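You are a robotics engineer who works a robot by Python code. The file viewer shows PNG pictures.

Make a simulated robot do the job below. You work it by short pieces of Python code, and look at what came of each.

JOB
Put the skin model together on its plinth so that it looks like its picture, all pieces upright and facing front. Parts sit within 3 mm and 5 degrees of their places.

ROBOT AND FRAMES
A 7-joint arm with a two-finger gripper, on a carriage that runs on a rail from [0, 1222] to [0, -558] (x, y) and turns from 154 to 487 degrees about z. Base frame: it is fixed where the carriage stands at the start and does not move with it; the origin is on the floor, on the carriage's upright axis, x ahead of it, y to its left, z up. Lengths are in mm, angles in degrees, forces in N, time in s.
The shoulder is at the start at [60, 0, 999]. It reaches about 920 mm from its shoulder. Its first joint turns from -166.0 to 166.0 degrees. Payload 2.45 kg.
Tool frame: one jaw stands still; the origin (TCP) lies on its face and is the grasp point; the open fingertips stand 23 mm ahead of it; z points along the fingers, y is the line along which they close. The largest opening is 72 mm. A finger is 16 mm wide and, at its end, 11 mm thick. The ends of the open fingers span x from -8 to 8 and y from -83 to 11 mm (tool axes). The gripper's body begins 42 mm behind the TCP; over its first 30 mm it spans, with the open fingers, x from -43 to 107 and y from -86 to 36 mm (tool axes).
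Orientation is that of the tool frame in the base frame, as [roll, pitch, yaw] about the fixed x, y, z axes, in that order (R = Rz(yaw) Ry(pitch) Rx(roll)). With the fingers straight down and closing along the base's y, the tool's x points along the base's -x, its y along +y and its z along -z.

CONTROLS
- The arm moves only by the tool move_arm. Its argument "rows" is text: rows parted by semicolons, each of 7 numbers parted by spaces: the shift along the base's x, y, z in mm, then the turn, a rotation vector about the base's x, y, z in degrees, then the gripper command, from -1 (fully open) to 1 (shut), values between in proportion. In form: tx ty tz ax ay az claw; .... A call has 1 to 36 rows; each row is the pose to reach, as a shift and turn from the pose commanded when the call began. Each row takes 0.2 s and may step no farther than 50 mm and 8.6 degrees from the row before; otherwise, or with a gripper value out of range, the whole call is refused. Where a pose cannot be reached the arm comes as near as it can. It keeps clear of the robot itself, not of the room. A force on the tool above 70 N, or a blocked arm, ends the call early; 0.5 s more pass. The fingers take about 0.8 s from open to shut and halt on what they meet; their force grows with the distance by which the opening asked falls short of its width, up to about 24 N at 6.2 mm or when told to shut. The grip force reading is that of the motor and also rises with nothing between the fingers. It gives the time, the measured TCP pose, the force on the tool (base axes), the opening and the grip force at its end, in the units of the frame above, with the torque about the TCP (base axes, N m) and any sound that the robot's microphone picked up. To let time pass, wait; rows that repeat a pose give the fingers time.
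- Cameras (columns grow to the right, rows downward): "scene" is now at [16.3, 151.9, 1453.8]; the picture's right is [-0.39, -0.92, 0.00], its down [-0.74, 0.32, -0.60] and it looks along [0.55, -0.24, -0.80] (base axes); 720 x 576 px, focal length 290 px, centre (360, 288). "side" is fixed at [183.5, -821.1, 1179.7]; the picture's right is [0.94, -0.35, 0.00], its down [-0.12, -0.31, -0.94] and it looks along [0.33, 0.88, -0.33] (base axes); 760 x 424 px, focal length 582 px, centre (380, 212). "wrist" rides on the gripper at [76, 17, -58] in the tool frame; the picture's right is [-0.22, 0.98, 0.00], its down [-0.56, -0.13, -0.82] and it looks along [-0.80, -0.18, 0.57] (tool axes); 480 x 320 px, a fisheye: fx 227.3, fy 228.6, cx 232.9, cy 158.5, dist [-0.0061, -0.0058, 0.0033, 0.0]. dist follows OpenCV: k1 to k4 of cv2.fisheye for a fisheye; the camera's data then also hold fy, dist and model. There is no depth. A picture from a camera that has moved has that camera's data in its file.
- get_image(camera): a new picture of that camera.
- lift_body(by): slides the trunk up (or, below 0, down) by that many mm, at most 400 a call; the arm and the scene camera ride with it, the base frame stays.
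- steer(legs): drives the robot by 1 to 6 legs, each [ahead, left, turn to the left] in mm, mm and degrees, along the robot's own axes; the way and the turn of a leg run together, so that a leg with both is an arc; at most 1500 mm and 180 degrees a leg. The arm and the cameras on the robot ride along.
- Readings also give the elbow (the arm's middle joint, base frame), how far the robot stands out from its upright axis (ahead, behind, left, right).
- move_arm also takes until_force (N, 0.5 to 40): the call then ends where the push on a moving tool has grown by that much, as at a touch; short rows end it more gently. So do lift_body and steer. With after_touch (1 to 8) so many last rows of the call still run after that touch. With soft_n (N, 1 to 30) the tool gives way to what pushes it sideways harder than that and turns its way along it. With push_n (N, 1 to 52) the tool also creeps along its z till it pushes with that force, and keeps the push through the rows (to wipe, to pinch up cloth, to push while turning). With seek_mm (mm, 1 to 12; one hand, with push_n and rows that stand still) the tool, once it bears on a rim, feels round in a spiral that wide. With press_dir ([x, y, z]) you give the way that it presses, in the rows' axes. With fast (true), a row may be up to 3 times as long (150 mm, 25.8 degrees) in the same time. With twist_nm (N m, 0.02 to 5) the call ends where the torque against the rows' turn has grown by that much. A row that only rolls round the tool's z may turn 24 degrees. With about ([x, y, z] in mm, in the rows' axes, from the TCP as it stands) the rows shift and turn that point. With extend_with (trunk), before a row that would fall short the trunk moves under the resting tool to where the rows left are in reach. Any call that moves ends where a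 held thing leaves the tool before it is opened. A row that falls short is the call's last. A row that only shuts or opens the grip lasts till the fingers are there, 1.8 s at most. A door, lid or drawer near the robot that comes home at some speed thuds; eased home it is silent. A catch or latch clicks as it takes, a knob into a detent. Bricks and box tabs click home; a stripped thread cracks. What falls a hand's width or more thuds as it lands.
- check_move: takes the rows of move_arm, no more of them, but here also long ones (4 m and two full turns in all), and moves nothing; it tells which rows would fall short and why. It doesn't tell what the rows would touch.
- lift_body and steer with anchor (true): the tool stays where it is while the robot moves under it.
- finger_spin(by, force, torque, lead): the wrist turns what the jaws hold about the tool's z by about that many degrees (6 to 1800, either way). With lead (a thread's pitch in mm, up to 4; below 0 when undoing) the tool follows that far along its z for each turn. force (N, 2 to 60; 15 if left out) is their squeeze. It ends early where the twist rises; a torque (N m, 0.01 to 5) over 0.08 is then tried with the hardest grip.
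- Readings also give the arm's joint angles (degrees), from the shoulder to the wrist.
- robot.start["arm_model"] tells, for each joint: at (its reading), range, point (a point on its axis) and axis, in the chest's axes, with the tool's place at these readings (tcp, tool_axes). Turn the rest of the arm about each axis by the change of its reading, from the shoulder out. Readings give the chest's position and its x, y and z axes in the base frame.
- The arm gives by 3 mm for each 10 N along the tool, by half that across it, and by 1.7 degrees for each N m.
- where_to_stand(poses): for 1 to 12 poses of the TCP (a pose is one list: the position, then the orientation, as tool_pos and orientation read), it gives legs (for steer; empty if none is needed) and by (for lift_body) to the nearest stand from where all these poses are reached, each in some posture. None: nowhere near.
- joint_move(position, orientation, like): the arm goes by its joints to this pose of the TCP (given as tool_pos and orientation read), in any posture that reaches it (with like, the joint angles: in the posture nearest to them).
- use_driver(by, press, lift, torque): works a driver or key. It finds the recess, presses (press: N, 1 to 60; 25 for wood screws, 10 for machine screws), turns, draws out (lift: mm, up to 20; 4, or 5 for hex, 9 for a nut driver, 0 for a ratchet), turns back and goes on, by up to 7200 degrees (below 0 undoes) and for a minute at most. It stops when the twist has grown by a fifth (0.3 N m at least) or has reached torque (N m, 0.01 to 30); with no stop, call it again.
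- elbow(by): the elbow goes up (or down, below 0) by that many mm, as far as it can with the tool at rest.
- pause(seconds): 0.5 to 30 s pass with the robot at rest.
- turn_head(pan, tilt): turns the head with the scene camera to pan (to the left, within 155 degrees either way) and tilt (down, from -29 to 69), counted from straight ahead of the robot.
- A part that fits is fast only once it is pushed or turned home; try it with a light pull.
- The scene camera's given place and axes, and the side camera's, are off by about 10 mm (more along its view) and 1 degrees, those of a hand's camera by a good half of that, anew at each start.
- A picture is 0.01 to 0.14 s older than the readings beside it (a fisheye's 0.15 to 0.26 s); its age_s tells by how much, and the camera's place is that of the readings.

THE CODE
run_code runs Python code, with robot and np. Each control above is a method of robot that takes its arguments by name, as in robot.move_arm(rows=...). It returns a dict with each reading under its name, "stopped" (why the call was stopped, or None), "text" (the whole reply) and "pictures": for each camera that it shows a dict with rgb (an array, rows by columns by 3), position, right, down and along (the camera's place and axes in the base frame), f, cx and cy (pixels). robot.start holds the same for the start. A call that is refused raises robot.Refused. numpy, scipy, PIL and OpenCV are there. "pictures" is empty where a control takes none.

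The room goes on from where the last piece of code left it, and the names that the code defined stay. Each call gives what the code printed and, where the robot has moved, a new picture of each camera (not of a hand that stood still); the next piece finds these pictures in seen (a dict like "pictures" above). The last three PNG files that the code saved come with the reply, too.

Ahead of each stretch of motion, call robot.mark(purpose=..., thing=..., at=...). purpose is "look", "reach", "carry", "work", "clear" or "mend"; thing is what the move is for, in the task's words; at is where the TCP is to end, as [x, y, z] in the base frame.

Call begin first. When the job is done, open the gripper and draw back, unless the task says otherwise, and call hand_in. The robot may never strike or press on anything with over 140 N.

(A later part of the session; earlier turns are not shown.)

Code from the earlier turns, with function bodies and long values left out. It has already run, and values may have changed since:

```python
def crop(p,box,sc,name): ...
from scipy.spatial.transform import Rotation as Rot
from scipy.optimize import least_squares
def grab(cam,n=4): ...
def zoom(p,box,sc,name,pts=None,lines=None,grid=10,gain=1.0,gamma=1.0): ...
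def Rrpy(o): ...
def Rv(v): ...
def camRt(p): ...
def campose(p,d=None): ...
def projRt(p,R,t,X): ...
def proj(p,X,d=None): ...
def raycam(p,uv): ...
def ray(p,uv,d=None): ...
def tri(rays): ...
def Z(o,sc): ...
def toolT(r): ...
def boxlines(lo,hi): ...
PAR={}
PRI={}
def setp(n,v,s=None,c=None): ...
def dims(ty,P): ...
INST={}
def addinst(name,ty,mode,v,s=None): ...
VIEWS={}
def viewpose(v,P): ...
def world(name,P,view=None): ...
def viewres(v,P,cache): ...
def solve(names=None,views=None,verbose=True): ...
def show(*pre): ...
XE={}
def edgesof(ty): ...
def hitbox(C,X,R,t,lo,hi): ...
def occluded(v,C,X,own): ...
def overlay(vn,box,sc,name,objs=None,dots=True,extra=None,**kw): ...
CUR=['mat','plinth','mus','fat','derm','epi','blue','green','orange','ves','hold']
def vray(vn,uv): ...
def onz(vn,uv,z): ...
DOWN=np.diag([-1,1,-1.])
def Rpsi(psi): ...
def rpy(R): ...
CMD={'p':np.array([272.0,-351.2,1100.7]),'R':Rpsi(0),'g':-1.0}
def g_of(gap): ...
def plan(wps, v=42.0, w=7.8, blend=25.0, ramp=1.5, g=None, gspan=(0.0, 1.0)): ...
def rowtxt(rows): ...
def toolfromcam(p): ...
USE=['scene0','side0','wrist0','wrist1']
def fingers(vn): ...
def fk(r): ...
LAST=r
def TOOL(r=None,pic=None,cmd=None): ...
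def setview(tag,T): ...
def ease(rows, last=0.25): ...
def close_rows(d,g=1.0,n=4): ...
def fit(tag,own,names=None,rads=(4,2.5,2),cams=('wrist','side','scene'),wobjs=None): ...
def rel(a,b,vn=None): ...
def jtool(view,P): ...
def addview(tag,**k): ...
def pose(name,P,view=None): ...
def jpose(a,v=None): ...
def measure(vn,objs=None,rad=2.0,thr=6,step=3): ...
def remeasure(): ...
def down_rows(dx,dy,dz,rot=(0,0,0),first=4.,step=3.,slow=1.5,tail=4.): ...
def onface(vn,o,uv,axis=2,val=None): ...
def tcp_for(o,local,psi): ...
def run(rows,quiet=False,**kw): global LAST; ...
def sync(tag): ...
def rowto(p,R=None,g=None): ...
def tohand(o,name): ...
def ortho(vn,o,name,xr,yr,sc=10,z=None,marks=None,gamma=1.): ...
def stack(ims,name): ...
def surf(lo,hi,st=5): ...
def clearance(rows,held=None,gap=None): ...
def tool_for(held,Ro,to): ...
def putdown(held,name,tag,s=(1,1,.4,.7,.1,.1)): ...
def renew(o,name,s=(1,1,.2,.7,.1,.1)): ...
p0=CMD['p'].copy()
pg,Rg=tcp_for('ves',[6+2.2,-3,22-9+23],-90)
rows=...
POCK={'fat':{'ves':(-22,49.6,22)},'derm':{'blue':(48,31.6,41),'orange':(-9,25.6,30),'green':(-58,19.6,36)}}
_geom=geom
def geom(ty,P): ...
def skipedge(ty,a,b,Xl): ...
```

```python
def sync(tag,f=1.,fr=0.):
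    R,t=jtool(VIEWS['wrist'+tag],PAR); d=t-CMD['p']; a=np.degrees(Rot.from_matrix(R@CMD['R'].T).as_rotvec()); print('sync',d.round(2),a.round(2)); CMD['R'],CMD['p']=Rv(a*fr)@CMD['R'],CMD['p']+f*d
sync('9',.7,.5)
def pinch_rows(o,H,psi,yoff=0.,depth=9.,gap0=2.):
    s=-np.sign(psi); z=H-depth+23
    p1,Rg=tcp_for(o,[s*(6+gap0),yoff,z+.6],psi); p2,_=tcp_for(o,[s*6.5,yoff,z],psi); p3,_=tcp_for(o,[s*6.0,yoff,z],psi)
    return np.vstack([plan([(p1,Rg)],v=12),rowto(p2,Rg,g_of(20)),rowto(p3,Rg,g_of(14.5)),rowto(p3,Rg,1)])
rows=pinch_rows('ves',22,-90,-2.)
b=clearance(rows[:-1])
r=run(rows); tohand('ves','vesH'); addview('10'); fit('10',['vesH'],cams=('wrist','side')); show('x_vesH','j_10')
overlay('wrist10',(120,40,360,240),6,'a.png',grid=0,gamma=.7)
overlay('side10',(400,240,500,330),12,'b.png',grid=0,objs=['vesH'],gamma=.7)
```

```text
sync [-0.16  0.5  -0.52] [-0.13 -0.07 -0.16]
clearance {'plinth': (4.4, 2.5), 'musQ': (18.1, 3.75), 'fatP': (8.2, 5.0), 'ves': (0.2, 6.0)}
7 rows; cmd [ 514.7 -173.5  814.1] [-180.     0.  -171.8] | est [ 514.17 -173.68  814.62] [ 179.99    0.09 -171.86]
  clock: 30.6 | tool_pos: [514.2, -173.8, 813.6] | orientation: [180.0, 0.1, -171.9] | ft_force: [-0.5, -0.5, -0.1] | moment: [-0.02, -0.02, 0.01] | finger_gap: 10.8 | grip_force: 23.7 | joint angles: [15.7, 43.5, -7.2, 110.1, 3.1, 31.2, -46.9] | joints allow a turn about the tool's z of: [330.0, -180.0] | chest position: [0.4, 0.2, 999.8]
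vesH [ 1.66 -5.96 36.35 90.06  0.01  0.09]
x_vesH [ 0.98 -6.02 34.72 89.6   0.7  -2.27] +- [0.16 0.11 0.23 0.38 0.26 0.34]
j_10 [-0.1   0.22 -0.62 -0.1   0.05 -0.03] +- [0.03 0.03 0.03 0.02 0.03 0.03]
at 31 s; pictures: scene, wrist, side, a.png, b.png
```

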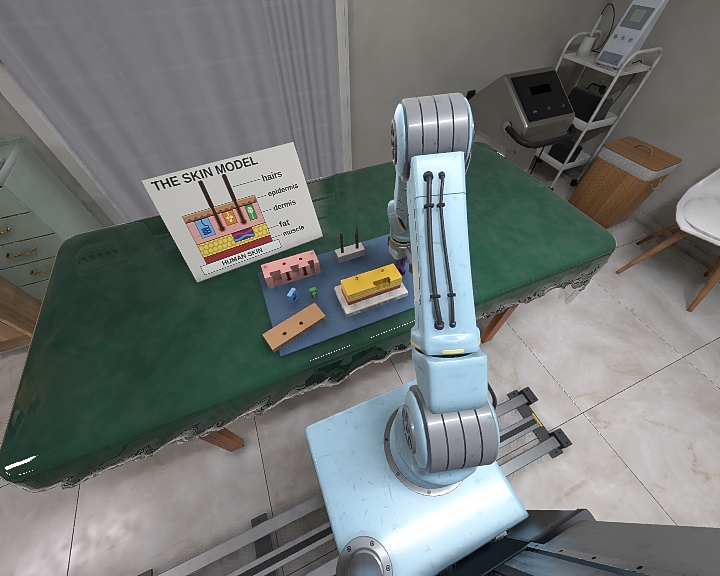

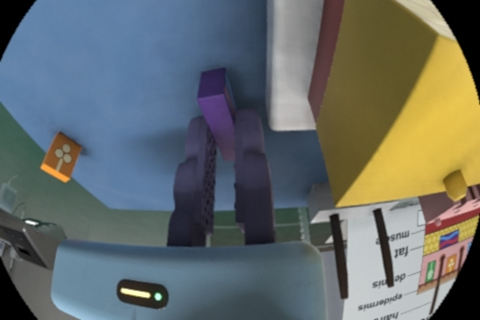

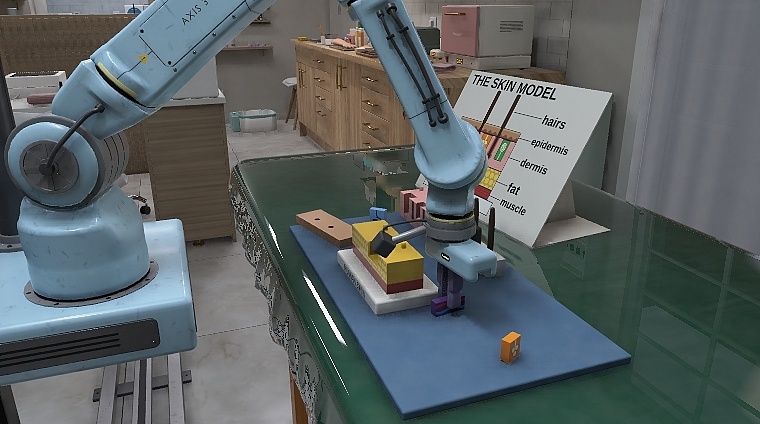

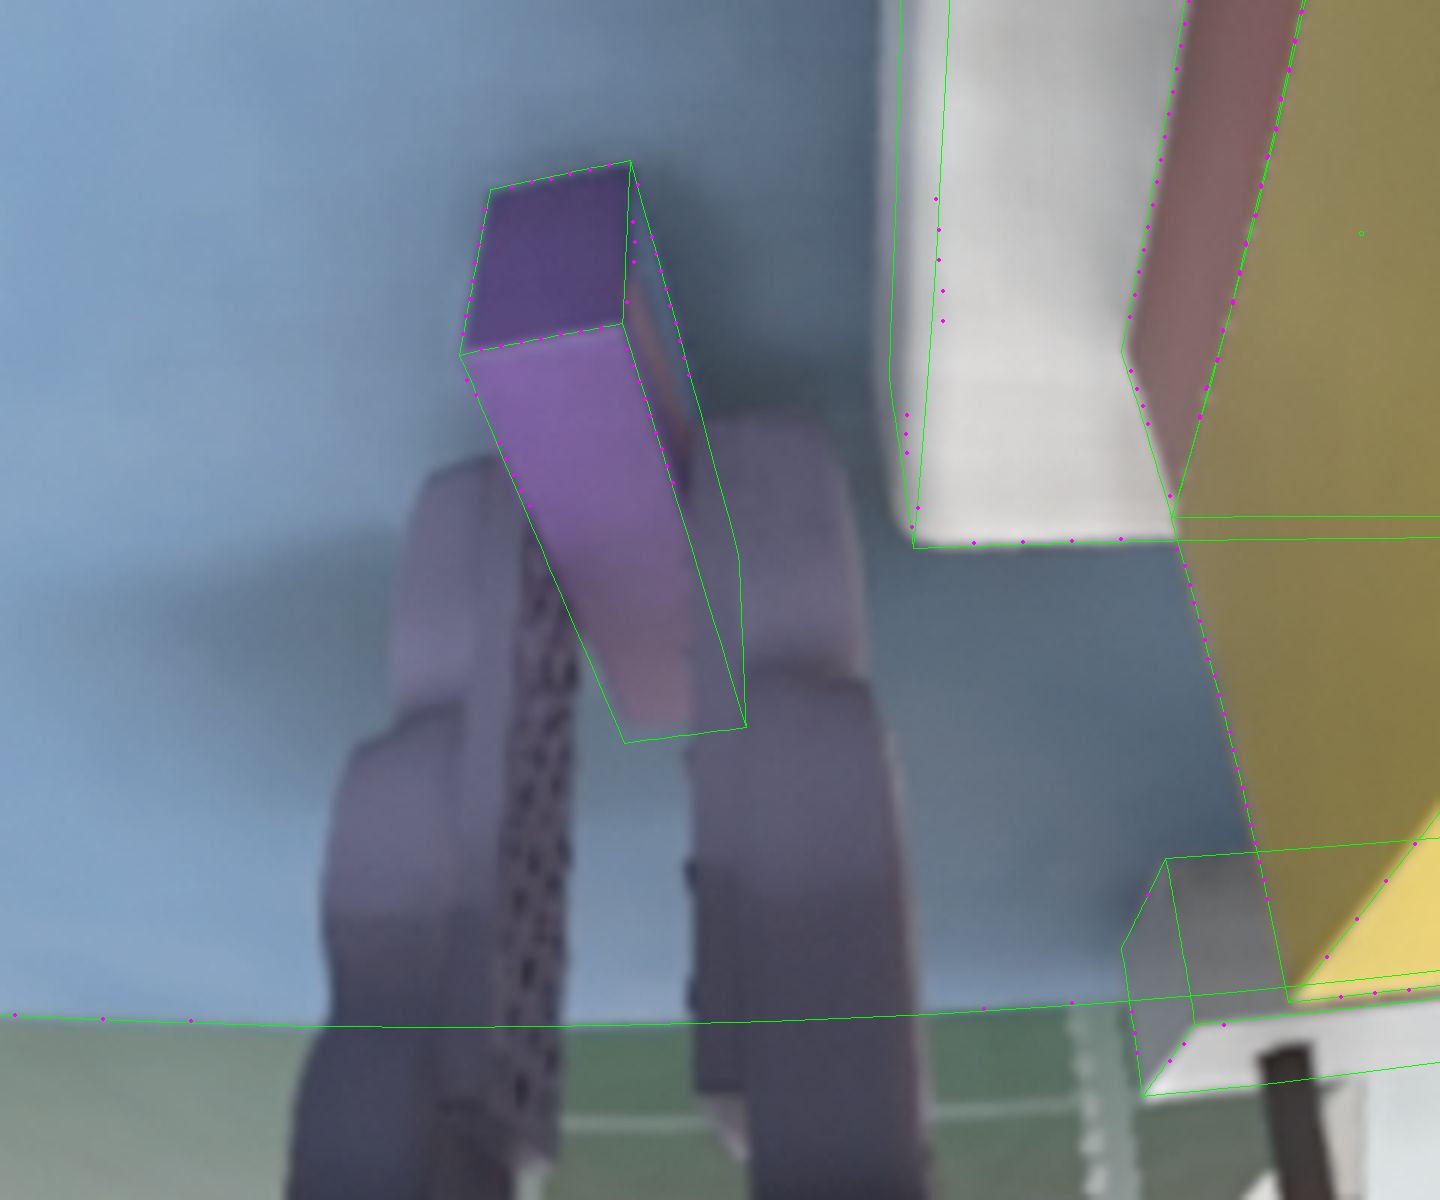

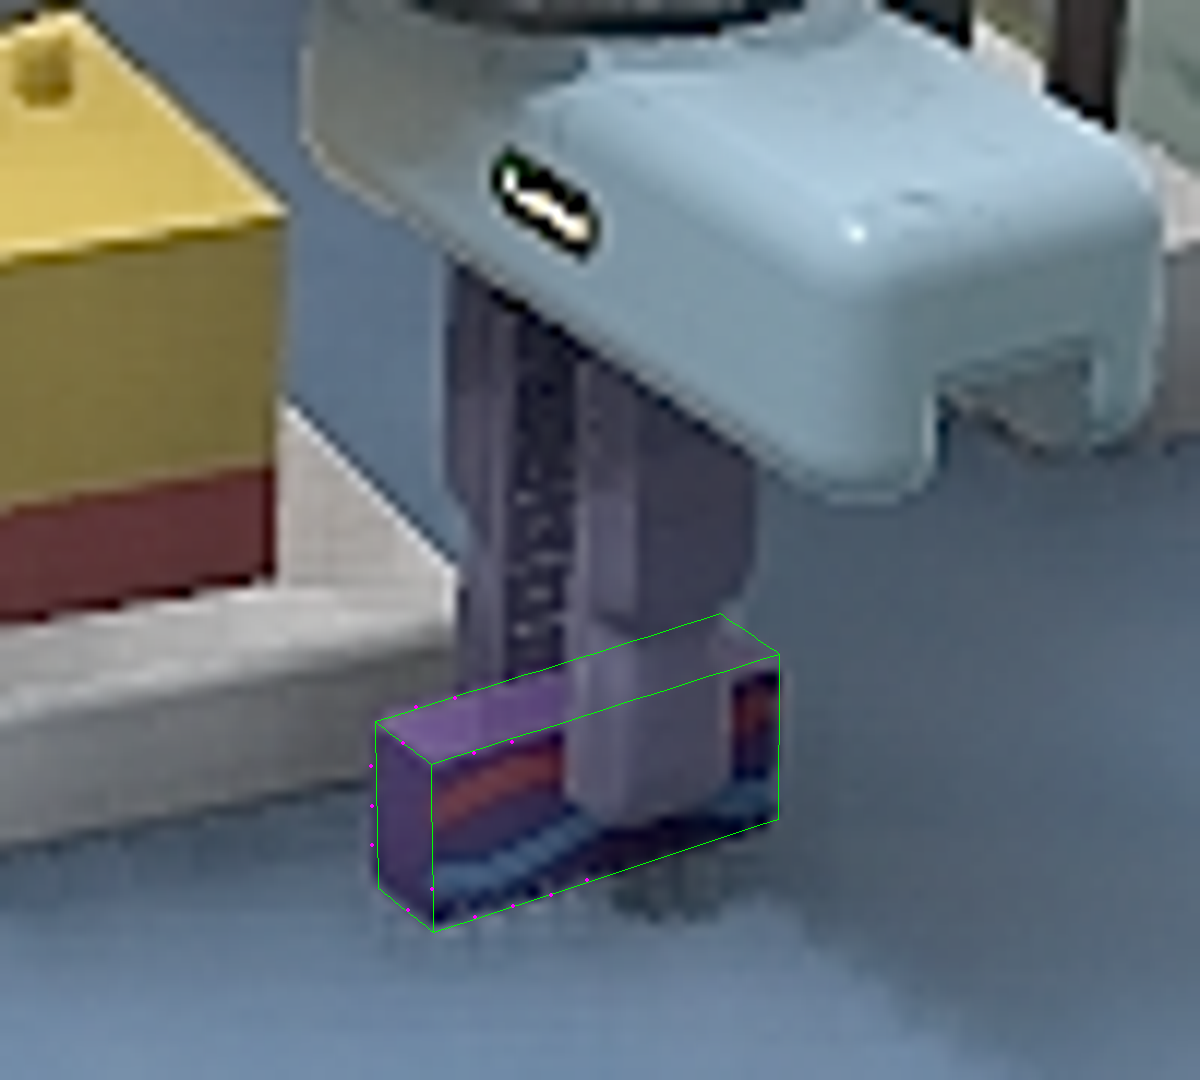

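```python
def occluded(v,C,X,own):
    m=np.zeros(len(X),bool)
    for o in v['objs']:
        ty=INST[o][0]
        if o==own or ty=='mat': continue
        R,t=pose(o,PAR,v); D,W,H=dims(ty,PAR); e=-0.6
        m|=hitbox(C,X,R,t,np.array([-D/2-e,-W/2-e,-e]),np.array([D/2+e,W/2+e,H+e]))
        e=1.3
        Xl=(X-t)@R; far=(np.abs(Xl-[0,0,H/2])-[D/2,W/2,H/2]).max(1)>2
        m|=far&hitbox(C,X,R,t,np.array([-D/2-e,-W/2-e,-e]),np.array([D/2+e,W/2+e,H+e]))
    R,t=jtool(v,PAR); g=v.get('gap',72)
    if INST[own][1]=='hand': B=(([-8.5,0.5,-45],[8.5,17,23]),([-8.5,-g-18,-45],[8.5,-g-1.8,23]))
    else: B=(([-9.5,-1,-45],[9.5,17,24.5]),([-9.5,-g-18,-45],[9.5,-g+1,24.5]))
    for lo,hi in B+(([-30,-88,-100],[30,38,-40]),):
        m|=hitbox(C,X,R,t,np.array(lo,float),np.array(hi,float))
    if v['cam']!='wrist':
        for lo,hi in (([-45,-45,-300],[45,45,-60]),([0,-5,-100],[107,40,-42]),([-45,-20,-100],[0,20,-40])):
            m|=hitbox(C,X,R,t,np.array(lo,float),np.array(hi,float))
    return m
def tohand(o,name,tag=None,s=(.4,.8,.3,1.5,.7,.4)):
    Ro,to=jpose(o); R,t=TOOL(LAST,None,CMD['p']) if tag is None else jtool(VIEWS['wrist'+tag],PAR); M=R.T@Ro
    f=lambda x:(Rv([x[1],x[2],0])@DOWN@Rv([0,0,x[0]])-M).ravel()
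    N=DOWN@M; x=least_squares(f,[np.degrees(np.arctan2(N[1,0],N[0,0])),0,0]).x
    addinst(name,INST[o][0],'hand',[*((to-t)@R),*x],list(s))
    if o in CUR: CUR[CUR.index(o)]=name
    print(name,'prior',PAR['x_'+name].round(2))
tohand('ves','vesH','10'); fit('10',['vesH'],cams=('wrist','side'),rads=(2,2)); solve(views=USE,verbose=False); fit('10',['vesH'],cams=('wrist','side'),rads=(2,)); show('x_vesH','j_10','d_ves')
overlay('wrist10',(160,50,290,180),9,'a.png',grid=0,gamma=.7)
overlay('side10',(400,240,500,330),12,'b.png',grid=0,objs=['vesH'],gamma=.7)
```

```text
vesH prior [ 1.55 -6.14 35.75 90.09 -0.08  0.02]
d_ves [11.53 47.4  21.4 ] +- [0.06 0.17 0.09]
x_vesH [ 1.4  -5.92 35.55 89.94  0.65 -0.8 ] +- [0.15 0.09 0.14 0.23 0.24 0.26]
j_10 [-0.05  0.18 -0.47 -0.08  0.03 -0.04] +- [0.03 0.03 0.03 0.02 0.03 0.03]
at 31 s; pictures: a.png, b.png
```

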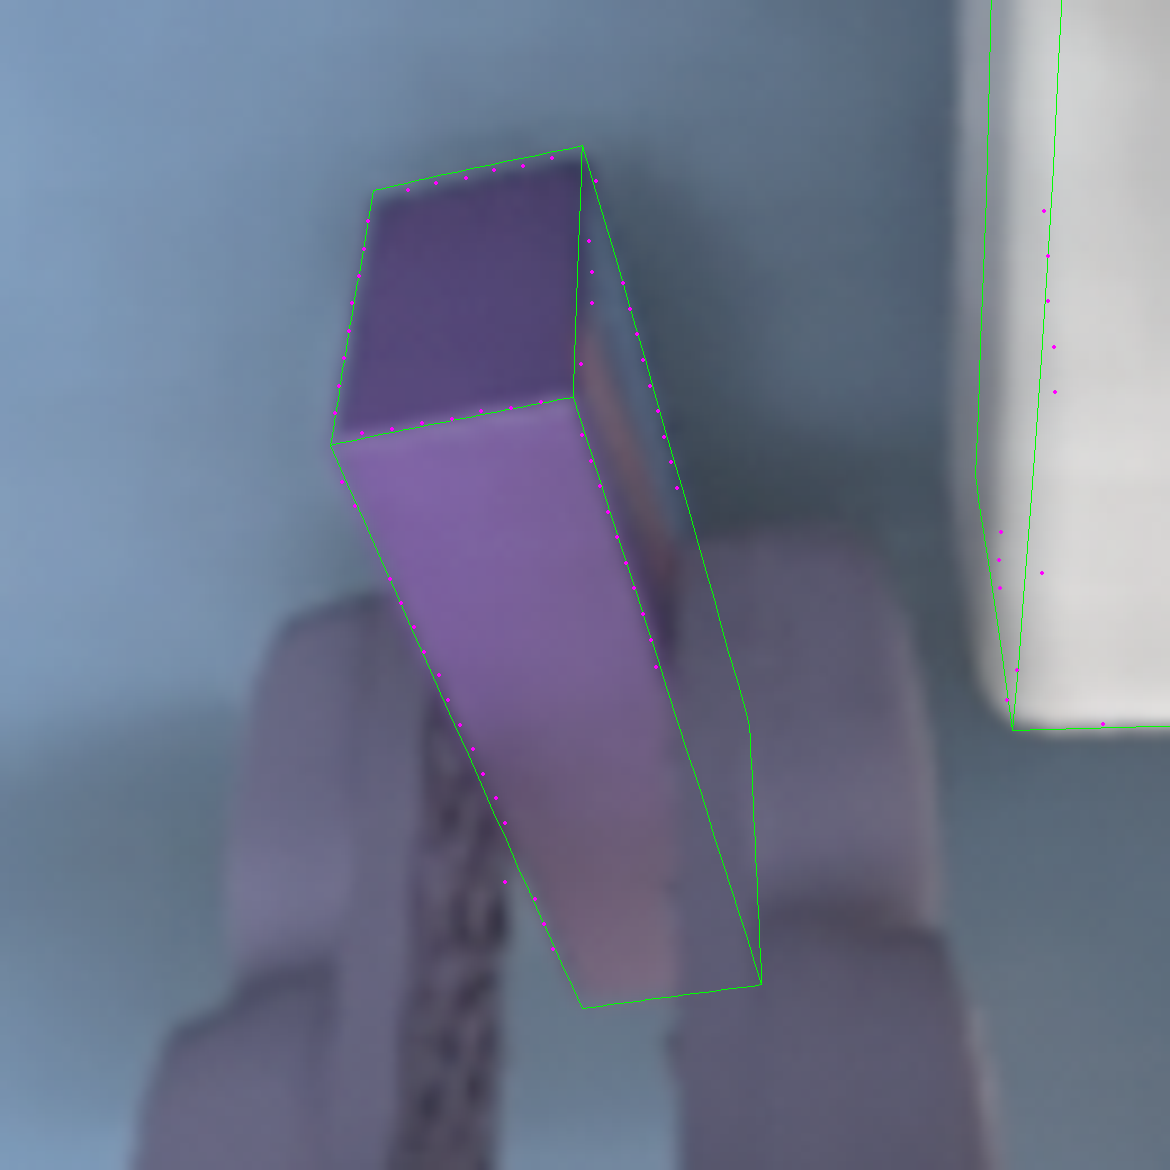

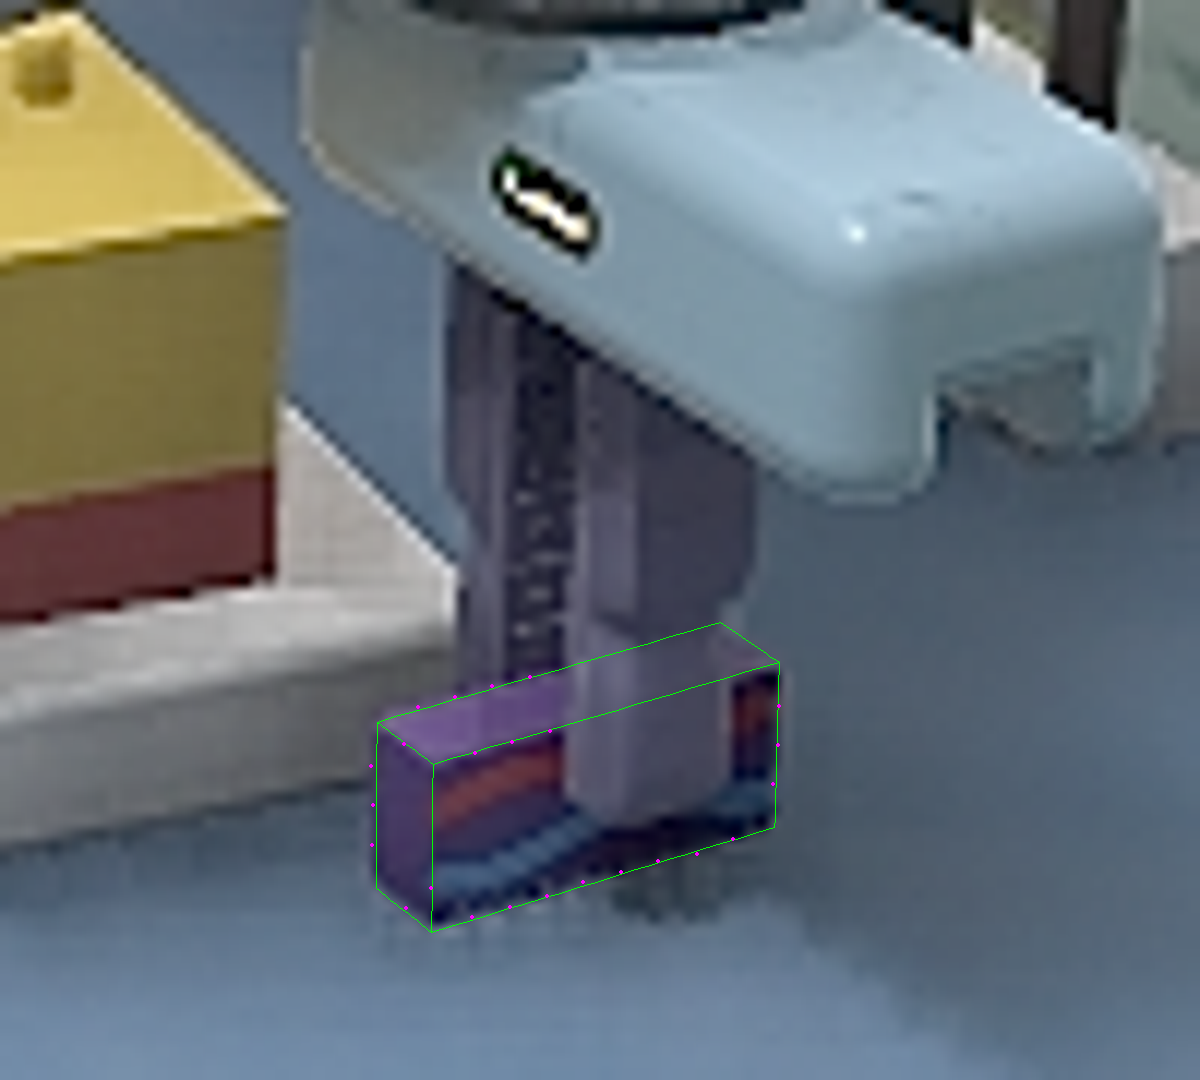

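```python
setp('x_vesH',[1.5,-5.9,35.8,90,0,0],[.25,.3,.25,.3,.3,.2])
sync('10',1,.7)
def pocket_pose(layer,n,dz=0.):
    R,t=jpose(layer); Rz_=Rv([0,0,PAR['x_'+layer][3]]); H=dims(INST[layer][0],PAR)[2]
    return Rz_,t+R@np.array([PAR['k_x'].mean(),POCK[INST[layer][0]][n][0],H])+[0,0,dz]
pt,Rt=tool_for('vesH',*pocket_pose('fatP','ves')); print(pt,rpy(Rt))
p0=CMD['p'].copy()
def approach(rows,pt,Rt,hs):
    return np.vstack([rows]+[rowto(pt+[0,0,h],Rt,rows[-1][6]) for h in hs])
rows=plan([(p0+[1,-3,92],None),(pt+[0,0,28],Rt),(pt+[0,0,8],Rt)],blend=[25,14],v=36)
rows=approach(rows,pt,Rt,[5,3.8,3.5])
b=clearance(rows,'vesH')
assert min(v[0] for k,v in b.items() if k!='fatP')>4 and b['fatP'][0]>3
robot.mark(purpose='carry',thing='blood vessel block',at=(pt-[0,0,12]).round(1).tolist())
r=run(rows); addview('11')
fit('11',['vesH','fatP'],cams=('wrist','side')); solve(views=USE,verbose=False); fit('11',['vesH','fatP'],cams=('wrist','side'),rads=(2,))
def pockerr(held,layer,n,tag):
    R,t=jpose(held,VIEWS['wrist'+tag]); Rp,tp=pocket_pose(layer,n); e=t-tp; a=np.degrees(Rot.from_matrix(R@Rp.T).as_rotvec())
    print('off pocket',e.round(2),a.round(2),'| true-cmd',(jtool(VIEWS['wrist'+tag],PAR)[1]-CMD['p']).round(2)); return e,a
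pockerr('vesH','fatP','ves','11'); show('x_vesH','x_fatP','j_11')
solve(views=USE,verbose=False); pockerr('vesH','fatP','ves','11'); show('x_vesH','x_fatP','j_11','k_x','k_ves')
overlay('wrist11',(120,0,330,180),7,'a.png',grid=0,gamma=.7)
overlay('side11',(350,200,440,280),14,'b.png',grid=0,objs=['vesH','fatP'],gamma=.7)
ortho('wrist11','fatP','c.png',(-35,25),(-70,50),gamma=.7);
```

```text
sync [-0.42  0.08 -0.12] [-0.06 -0.06 -0.1 ]
[453.14768268 -85.86059937 883.35393375] [180.           0.          89.60795434]
clearance {'plinth': (6.6, 0.25), 'musQ': (19.9, 0.25), 'fatP': (3.4, 20.0), 'fatPpR': (13.1, 20.0)}
20 rows; cmd [453.1 -85.9 886.9] [180.    0.   89.6] | est [453.74 -86.58 887.59] [-179.94   -0.01   89.67]
  clock: 34.9 | tool_pos: [453.2, -85.7, 886.8] | orientation: [-179.9, 0.0, 89.6] | ft_force: [-0.8, 0.6, 0.1] | moment: [0.0, 0.01, -0.01] | finger_gap: 10.8 | grip_force: 23.8 | joint angles: [-16.4, 32.7, -36.8, 125.4, 26.6, 38.2, 32.9] | joints allow a turn about the tool's z of: [240.0, -290.0] | chest position: [0.4, 0.2, 1000.0]
off pocket [1.09 0.04 3.73] [ 0.1   0.68 -0.16] | true-cmd [ 0.65 -0.49  0.26]
x_fatP [464.85 -63.06 815.97  -0.23  -0.05  -0.04] +- [0.12 0.21 0.13 0.08 0.07 0.09]
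x_vesH [ 1.37 -5.72 35.7  89.91  0.58  0.07] +- [0.14 0.07 0.15 0.15 0.21 0.17]
j_11 [ 0.27 -0.02 -0.22  0.02  0.03  0.03] +- [0.12 0.21 0.14 0.04 0.04 0.04]
off pocket [ 1.04 -0.01  3.67] [-0.23  0.67 -0.07] | true-cmd [ 0.76 -0.16  0.09]
x_fatP [464.95 -62.69 815.81  -0.31  -0.13   0.02] +- [0.14 0.15 0.2  0.07 0.04 0.07]
k_x [-11.01 -24.6 ] +- [0.11 1.  ]
k_ves [-22.23  49.28  22.  ] +- [0.13 0.27 1.  ]
x_vesH [ 1.45 -5.79 35.69 89.95  0.57 -0.24] +- [0.15 0.12 0.19 0.14 0.17 0.16]
j_11 [ 0.38  0.31 -0.39 -0.01  0.03  0.01] +- [0.17 0.22 0.16 0.04 0.04 0.04]
at 35 s; pictures: scene, wrist, side, a.png, b.png, c.png
```

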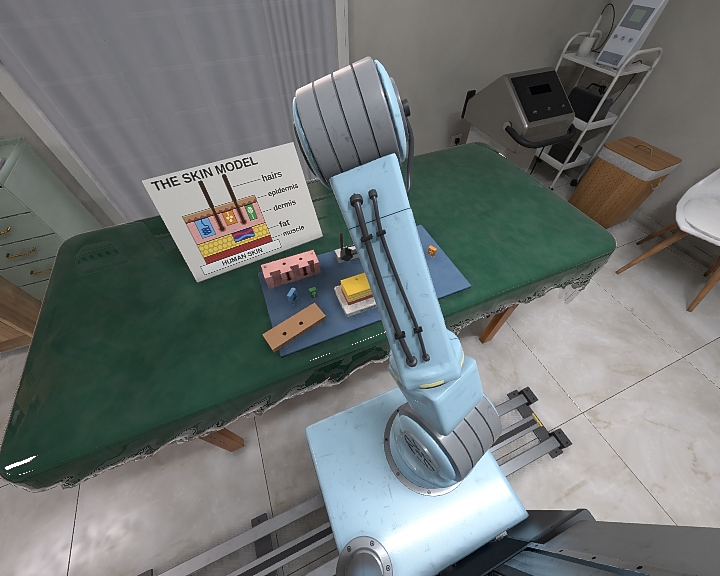

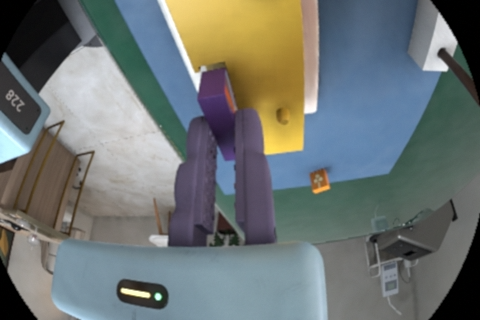

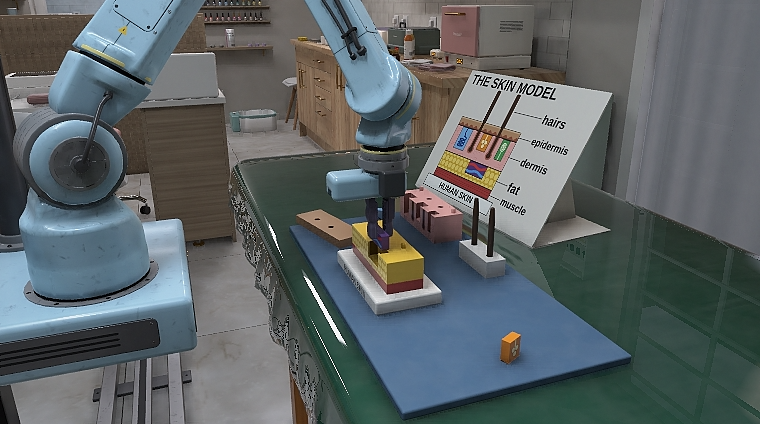

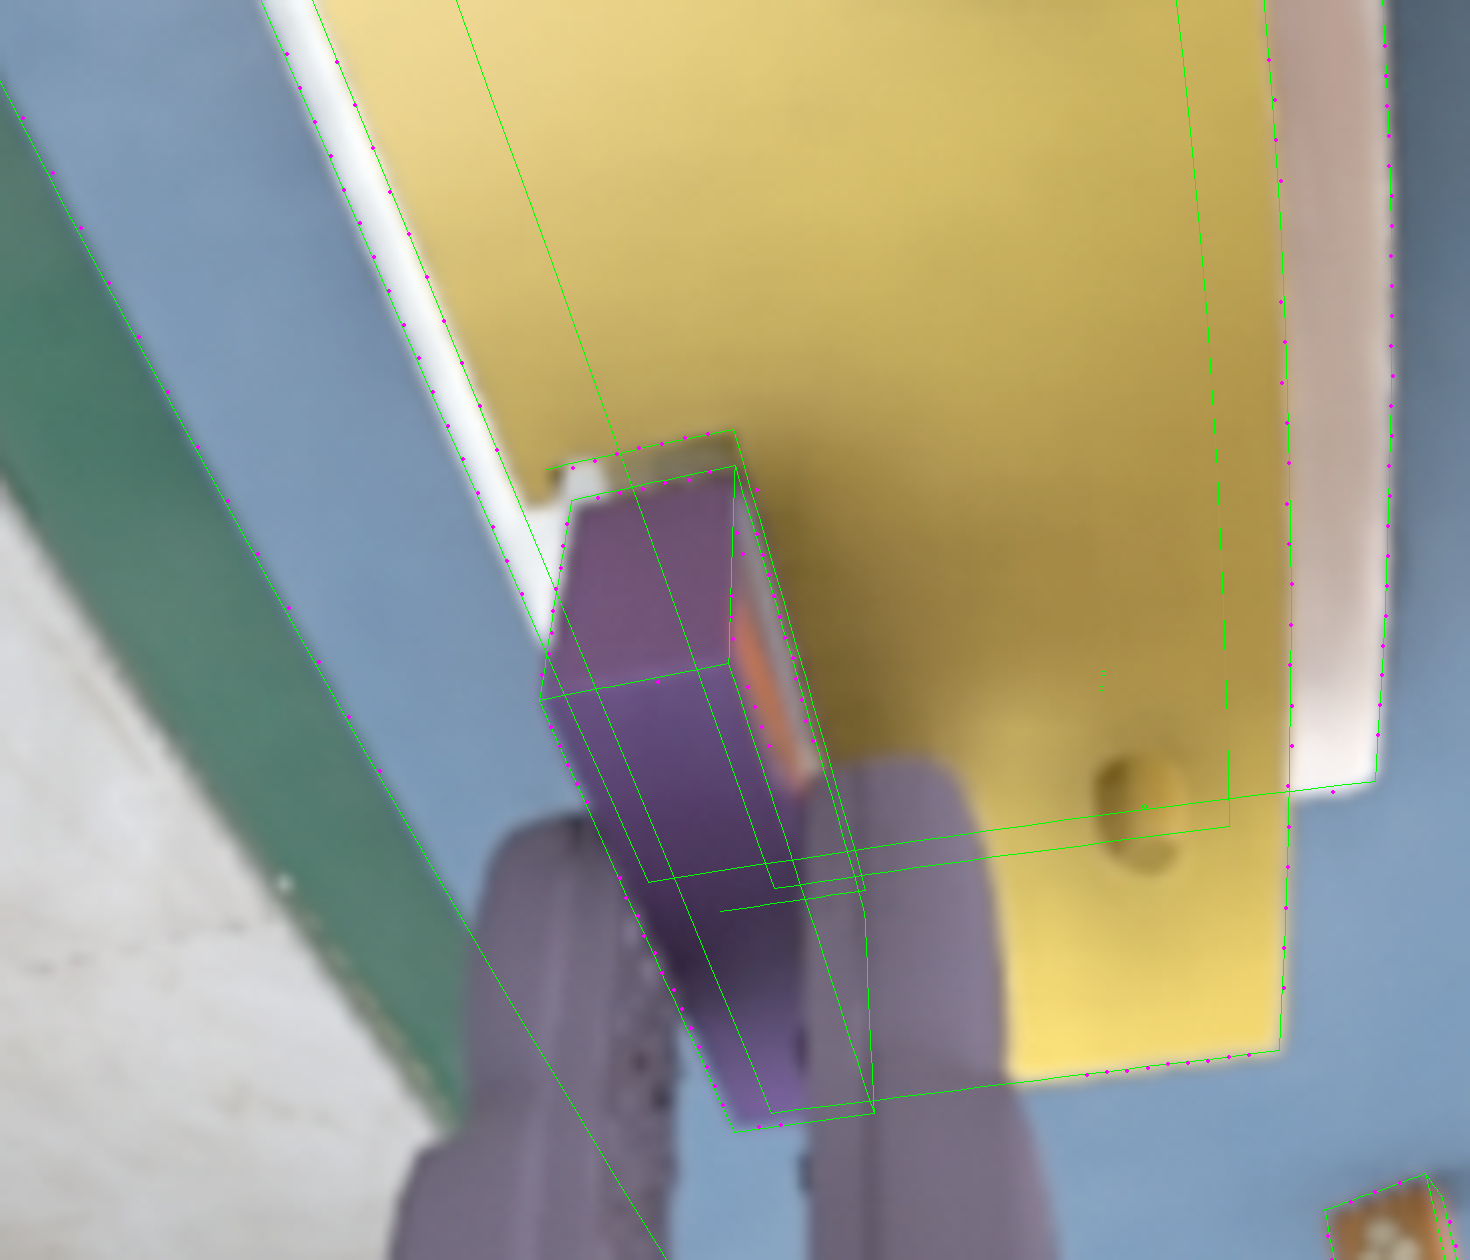

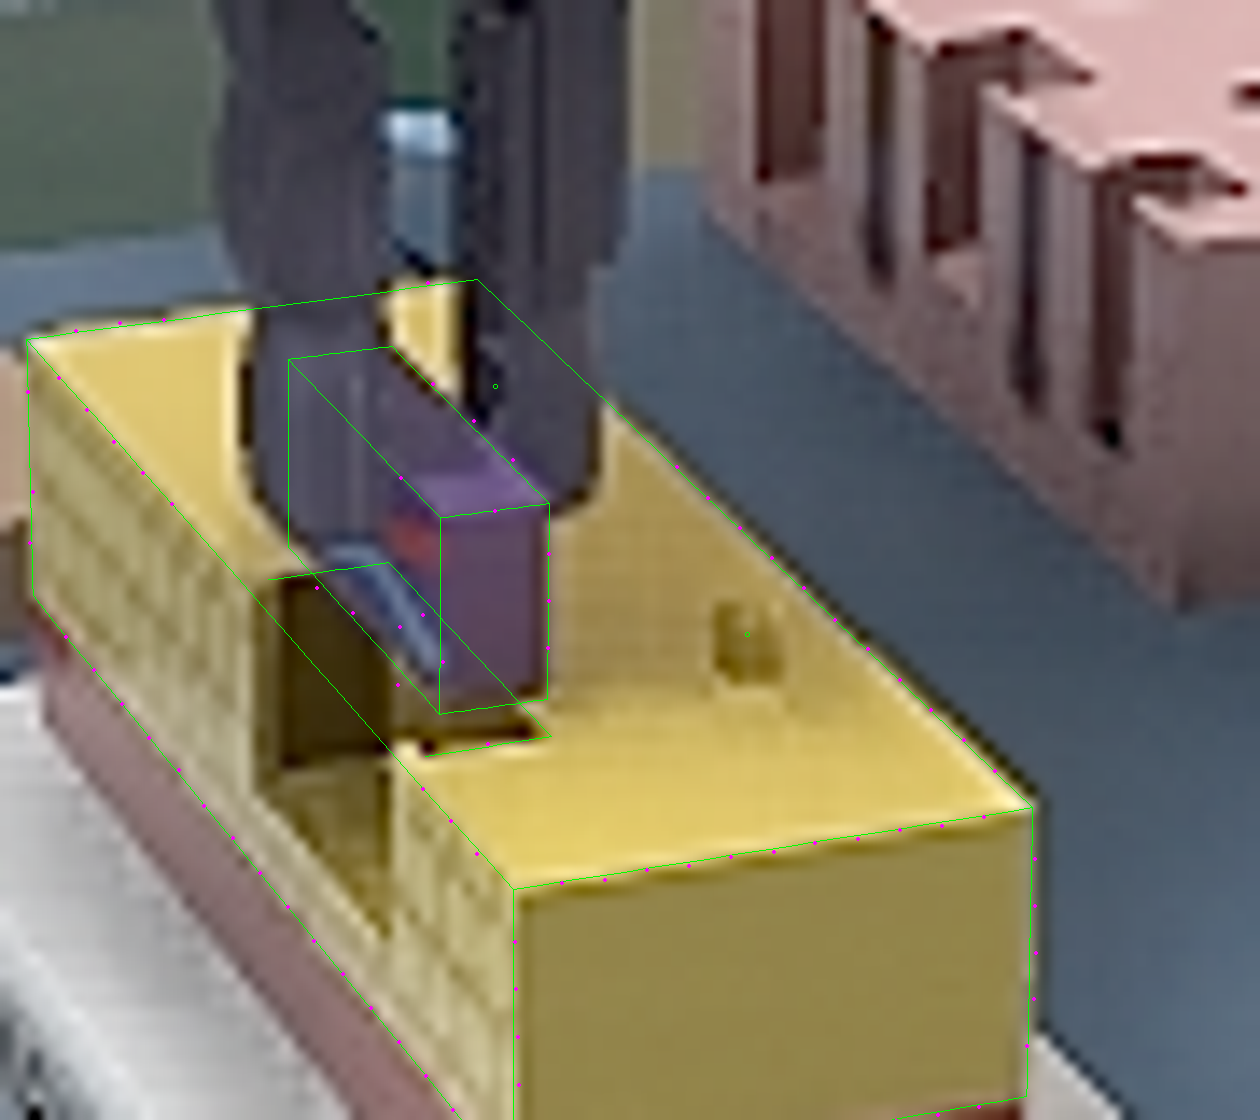

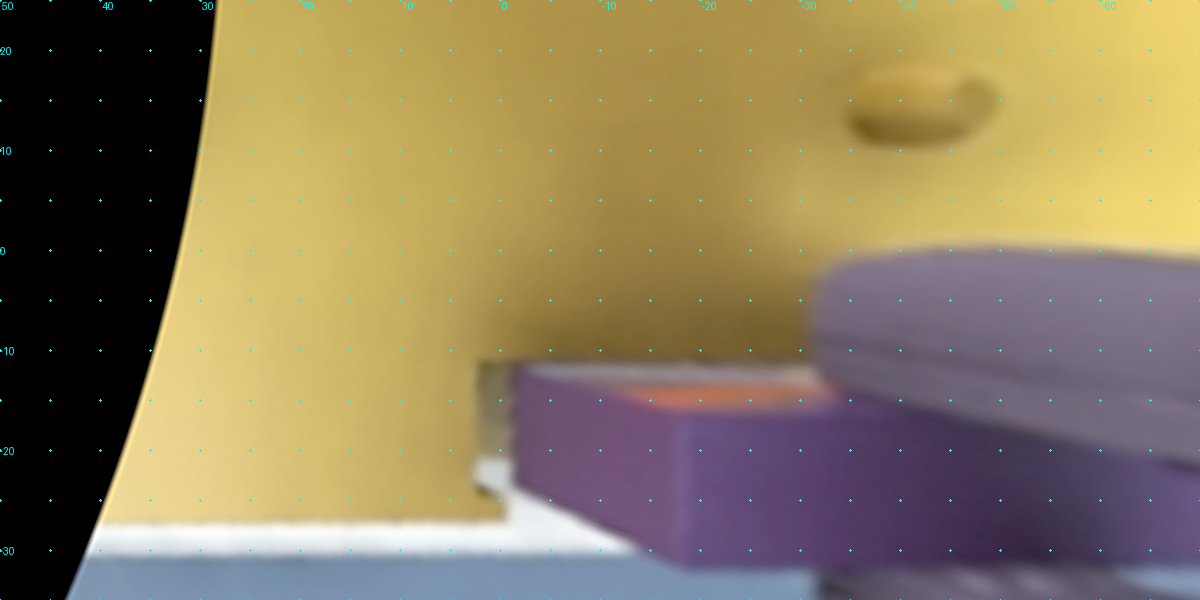

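```python
def insert_rows(dx,dy,dz,rot=(0,0,0),zs=(1,2.2,3.6,5.2),step=3.):
    zs=list(zs); n=int(np.ceil((dz-1-zs[-1])/step)); zs+=list(np.linspace(zs[-1],dz-1,n+1)[1:])+[dz]
    return [[dx,dy,-z,*rot,CMD['g']] for z in zs]
r=run(insert_rows(-1.15,-.15,15.2,(0,0,.1)),until_force=3.5); addview('12')
fit('12',['vesH','fatP'],cams=('wrist','side')); pockerr('vesH','fatP','ves','12')
overlay('wrist12',(120,0,330,180),7,'a.png',grid=0,gamma=.7)
zoom(VIEWS['side12'],(350,200,440,280),14,'b.png',grid=0,gamma=.7);
```

```text
8 rows; cmd [452.  -86.  871.7] [180.    0.   89.7] | est [452.56 -86.32 872.21] [-179.88   -0.     89.68]
  clock: 36.7 | tool_pos: [452.6, -87.2, 870.8] | orientation: [-179.9, 0.0, 89.6] | ft_force: [-0.5, -0.4, -0.1] | moment: [0.0, 0.0, -0.04] | finger_gap: 10.8 | grip_force: 23.9 | joint angles: [-14.8, 34.2, -34.7, 126.1, 29.6, 35.6, 31.5] | joints allow a turn about the tool's z of: [240.0, -290.0] | chest position: [0.4, 0.2, 1000.0]
off pocket [  0.29  -0.82 -11.55] [-0.39  0.41 -0.52] | true-cmd [ 0.88 -1.03  0.38]
at 37 s; pictures: scene, wrist, side, a.png, b.png
```

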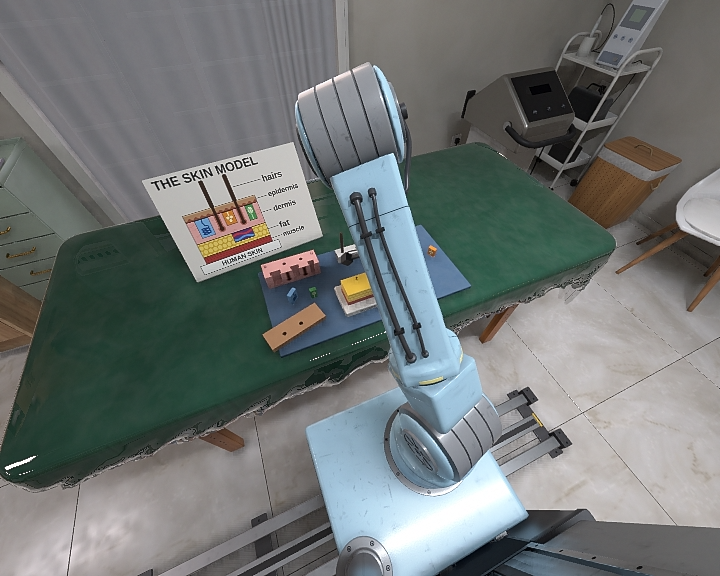

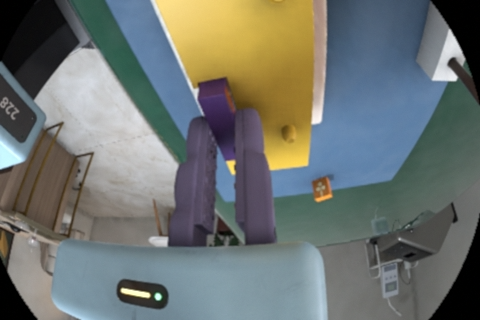

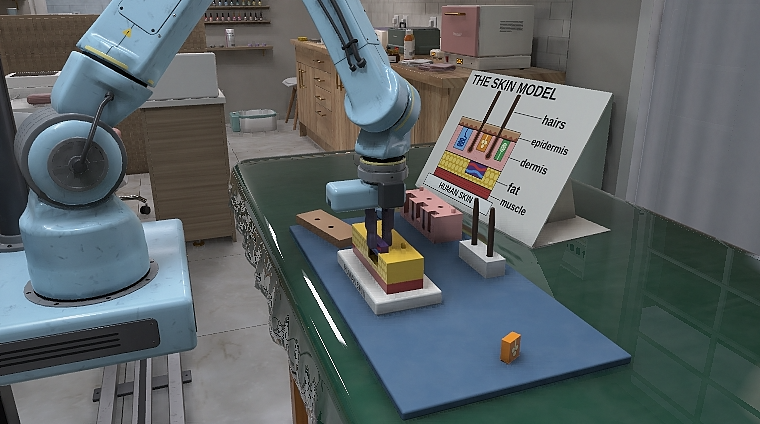

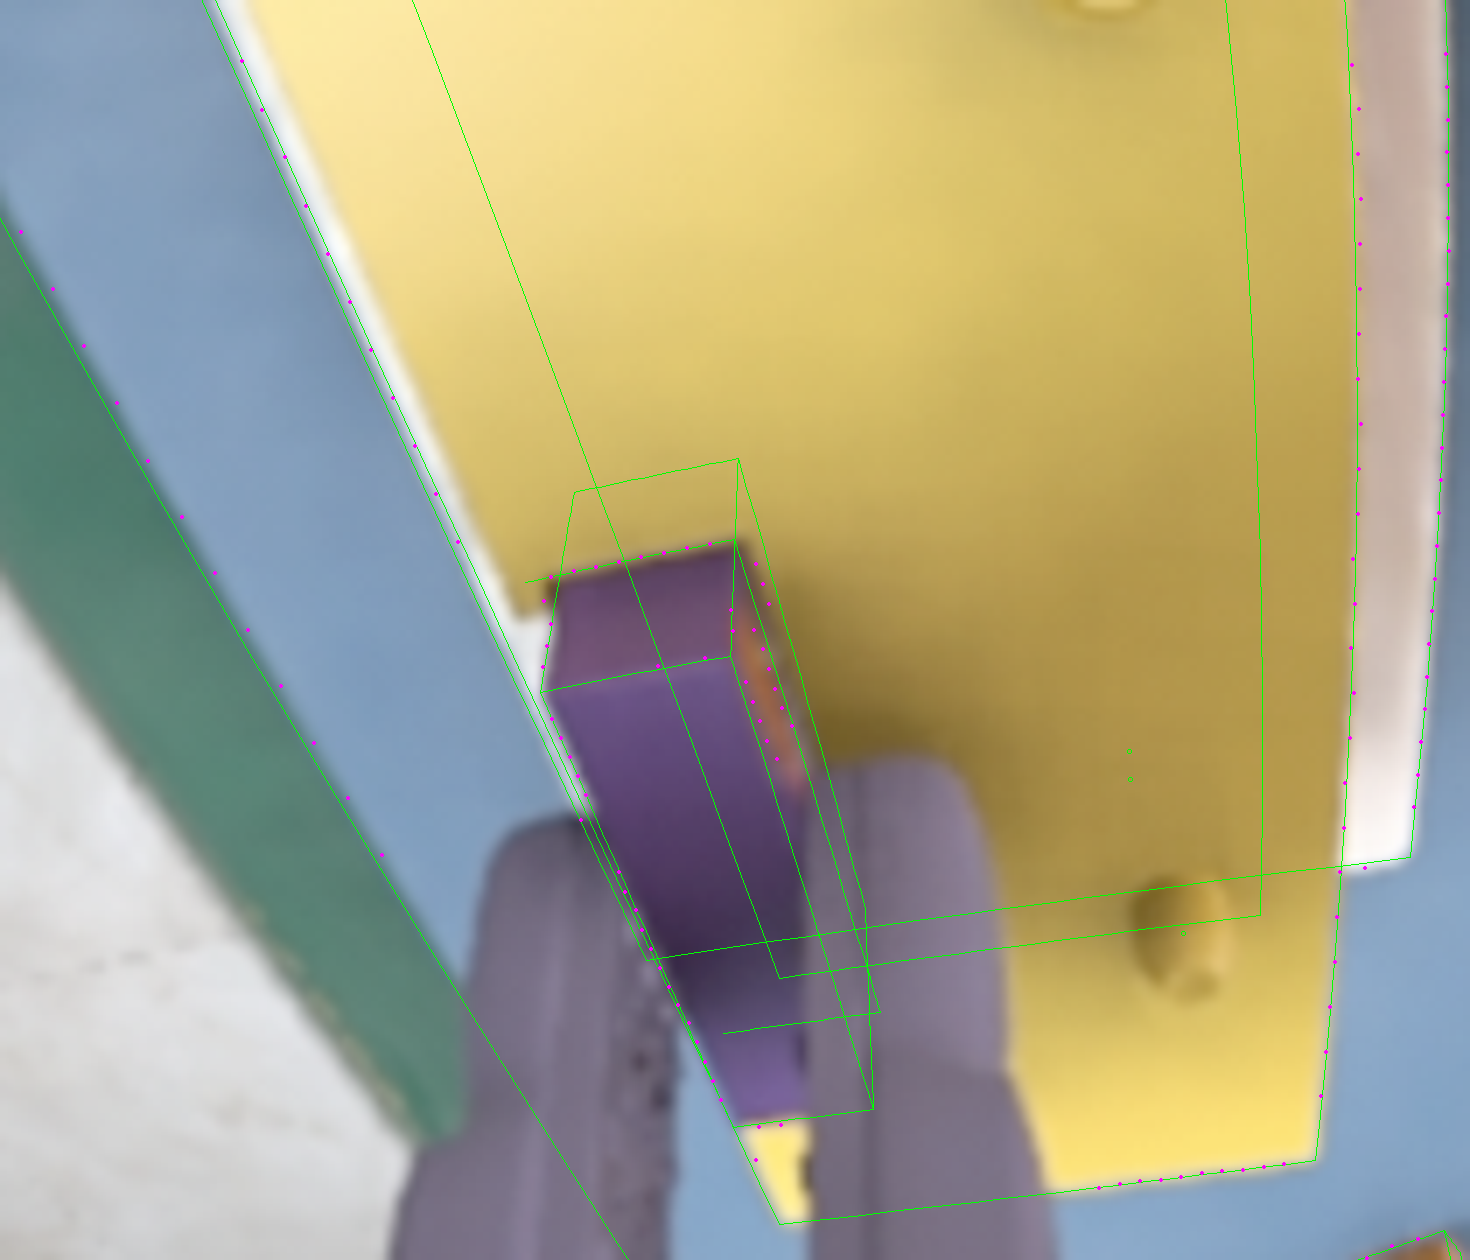

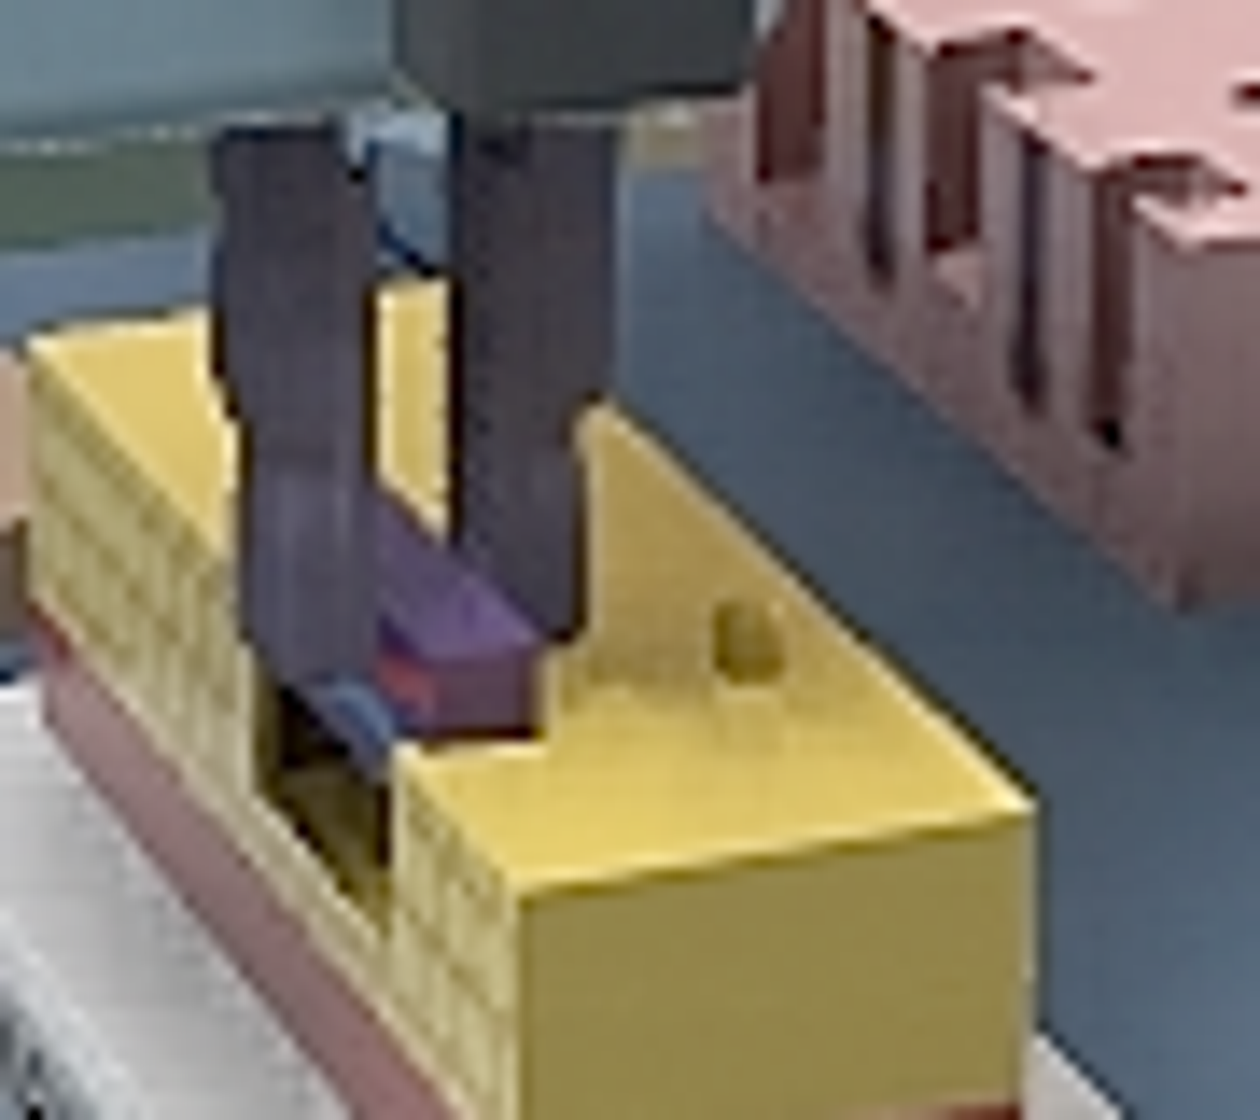

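```python
def drop(tag):
    for c in('wrist','side','scene'):
        if c+tag in USE: USE.remove(c+tag)
drop('12')
robot.mark(purpose='clear',thing='blood vessel block',at=(CMD['p']+[1,0,25]).round(1).tolist())
r=run([[0,.3,0,0,0,0,g_of(20)],[1.2,.3,0,0,0,0,g_of(24)]])
CUR.remove('vesH'); addview('13')
zoom(VIEWS['wrist13'],(120,0,330,180),6,'a.png',grid=0,gamma=.7)
zoom(VIEWS['side13'],(350,200,440,280),14,'b.png',grid=0,gamma=.7);
```

```text
2 rows; cmd [453.2 -85.7 871.7] [180.    0.   89.7] | est [453.88 -85.56 872.32] [-179.91   -0.03   89.65]
  clock: 37.9 | tool_pos: [454.3, -86.6, 871.3] | orientation: [-179.9, 0.0, 89.6] | ft_force: [-0.9, -0.1, 0.2] | moment: [0.0, 0.01, 0.0] | finger_gap: 24.0 | grip_force: 0.0 | joint angles: [-14.9, 34.3, -34.7, 125.9, 29.6, 35.8, 31.7] | joints allow a turn about the tool's z of: [240.0, -290.0] | chest position: [0.4, 0.2, 1000.0]
at 38 s; pictures: scene, wrist, side, a.png, b.png
```

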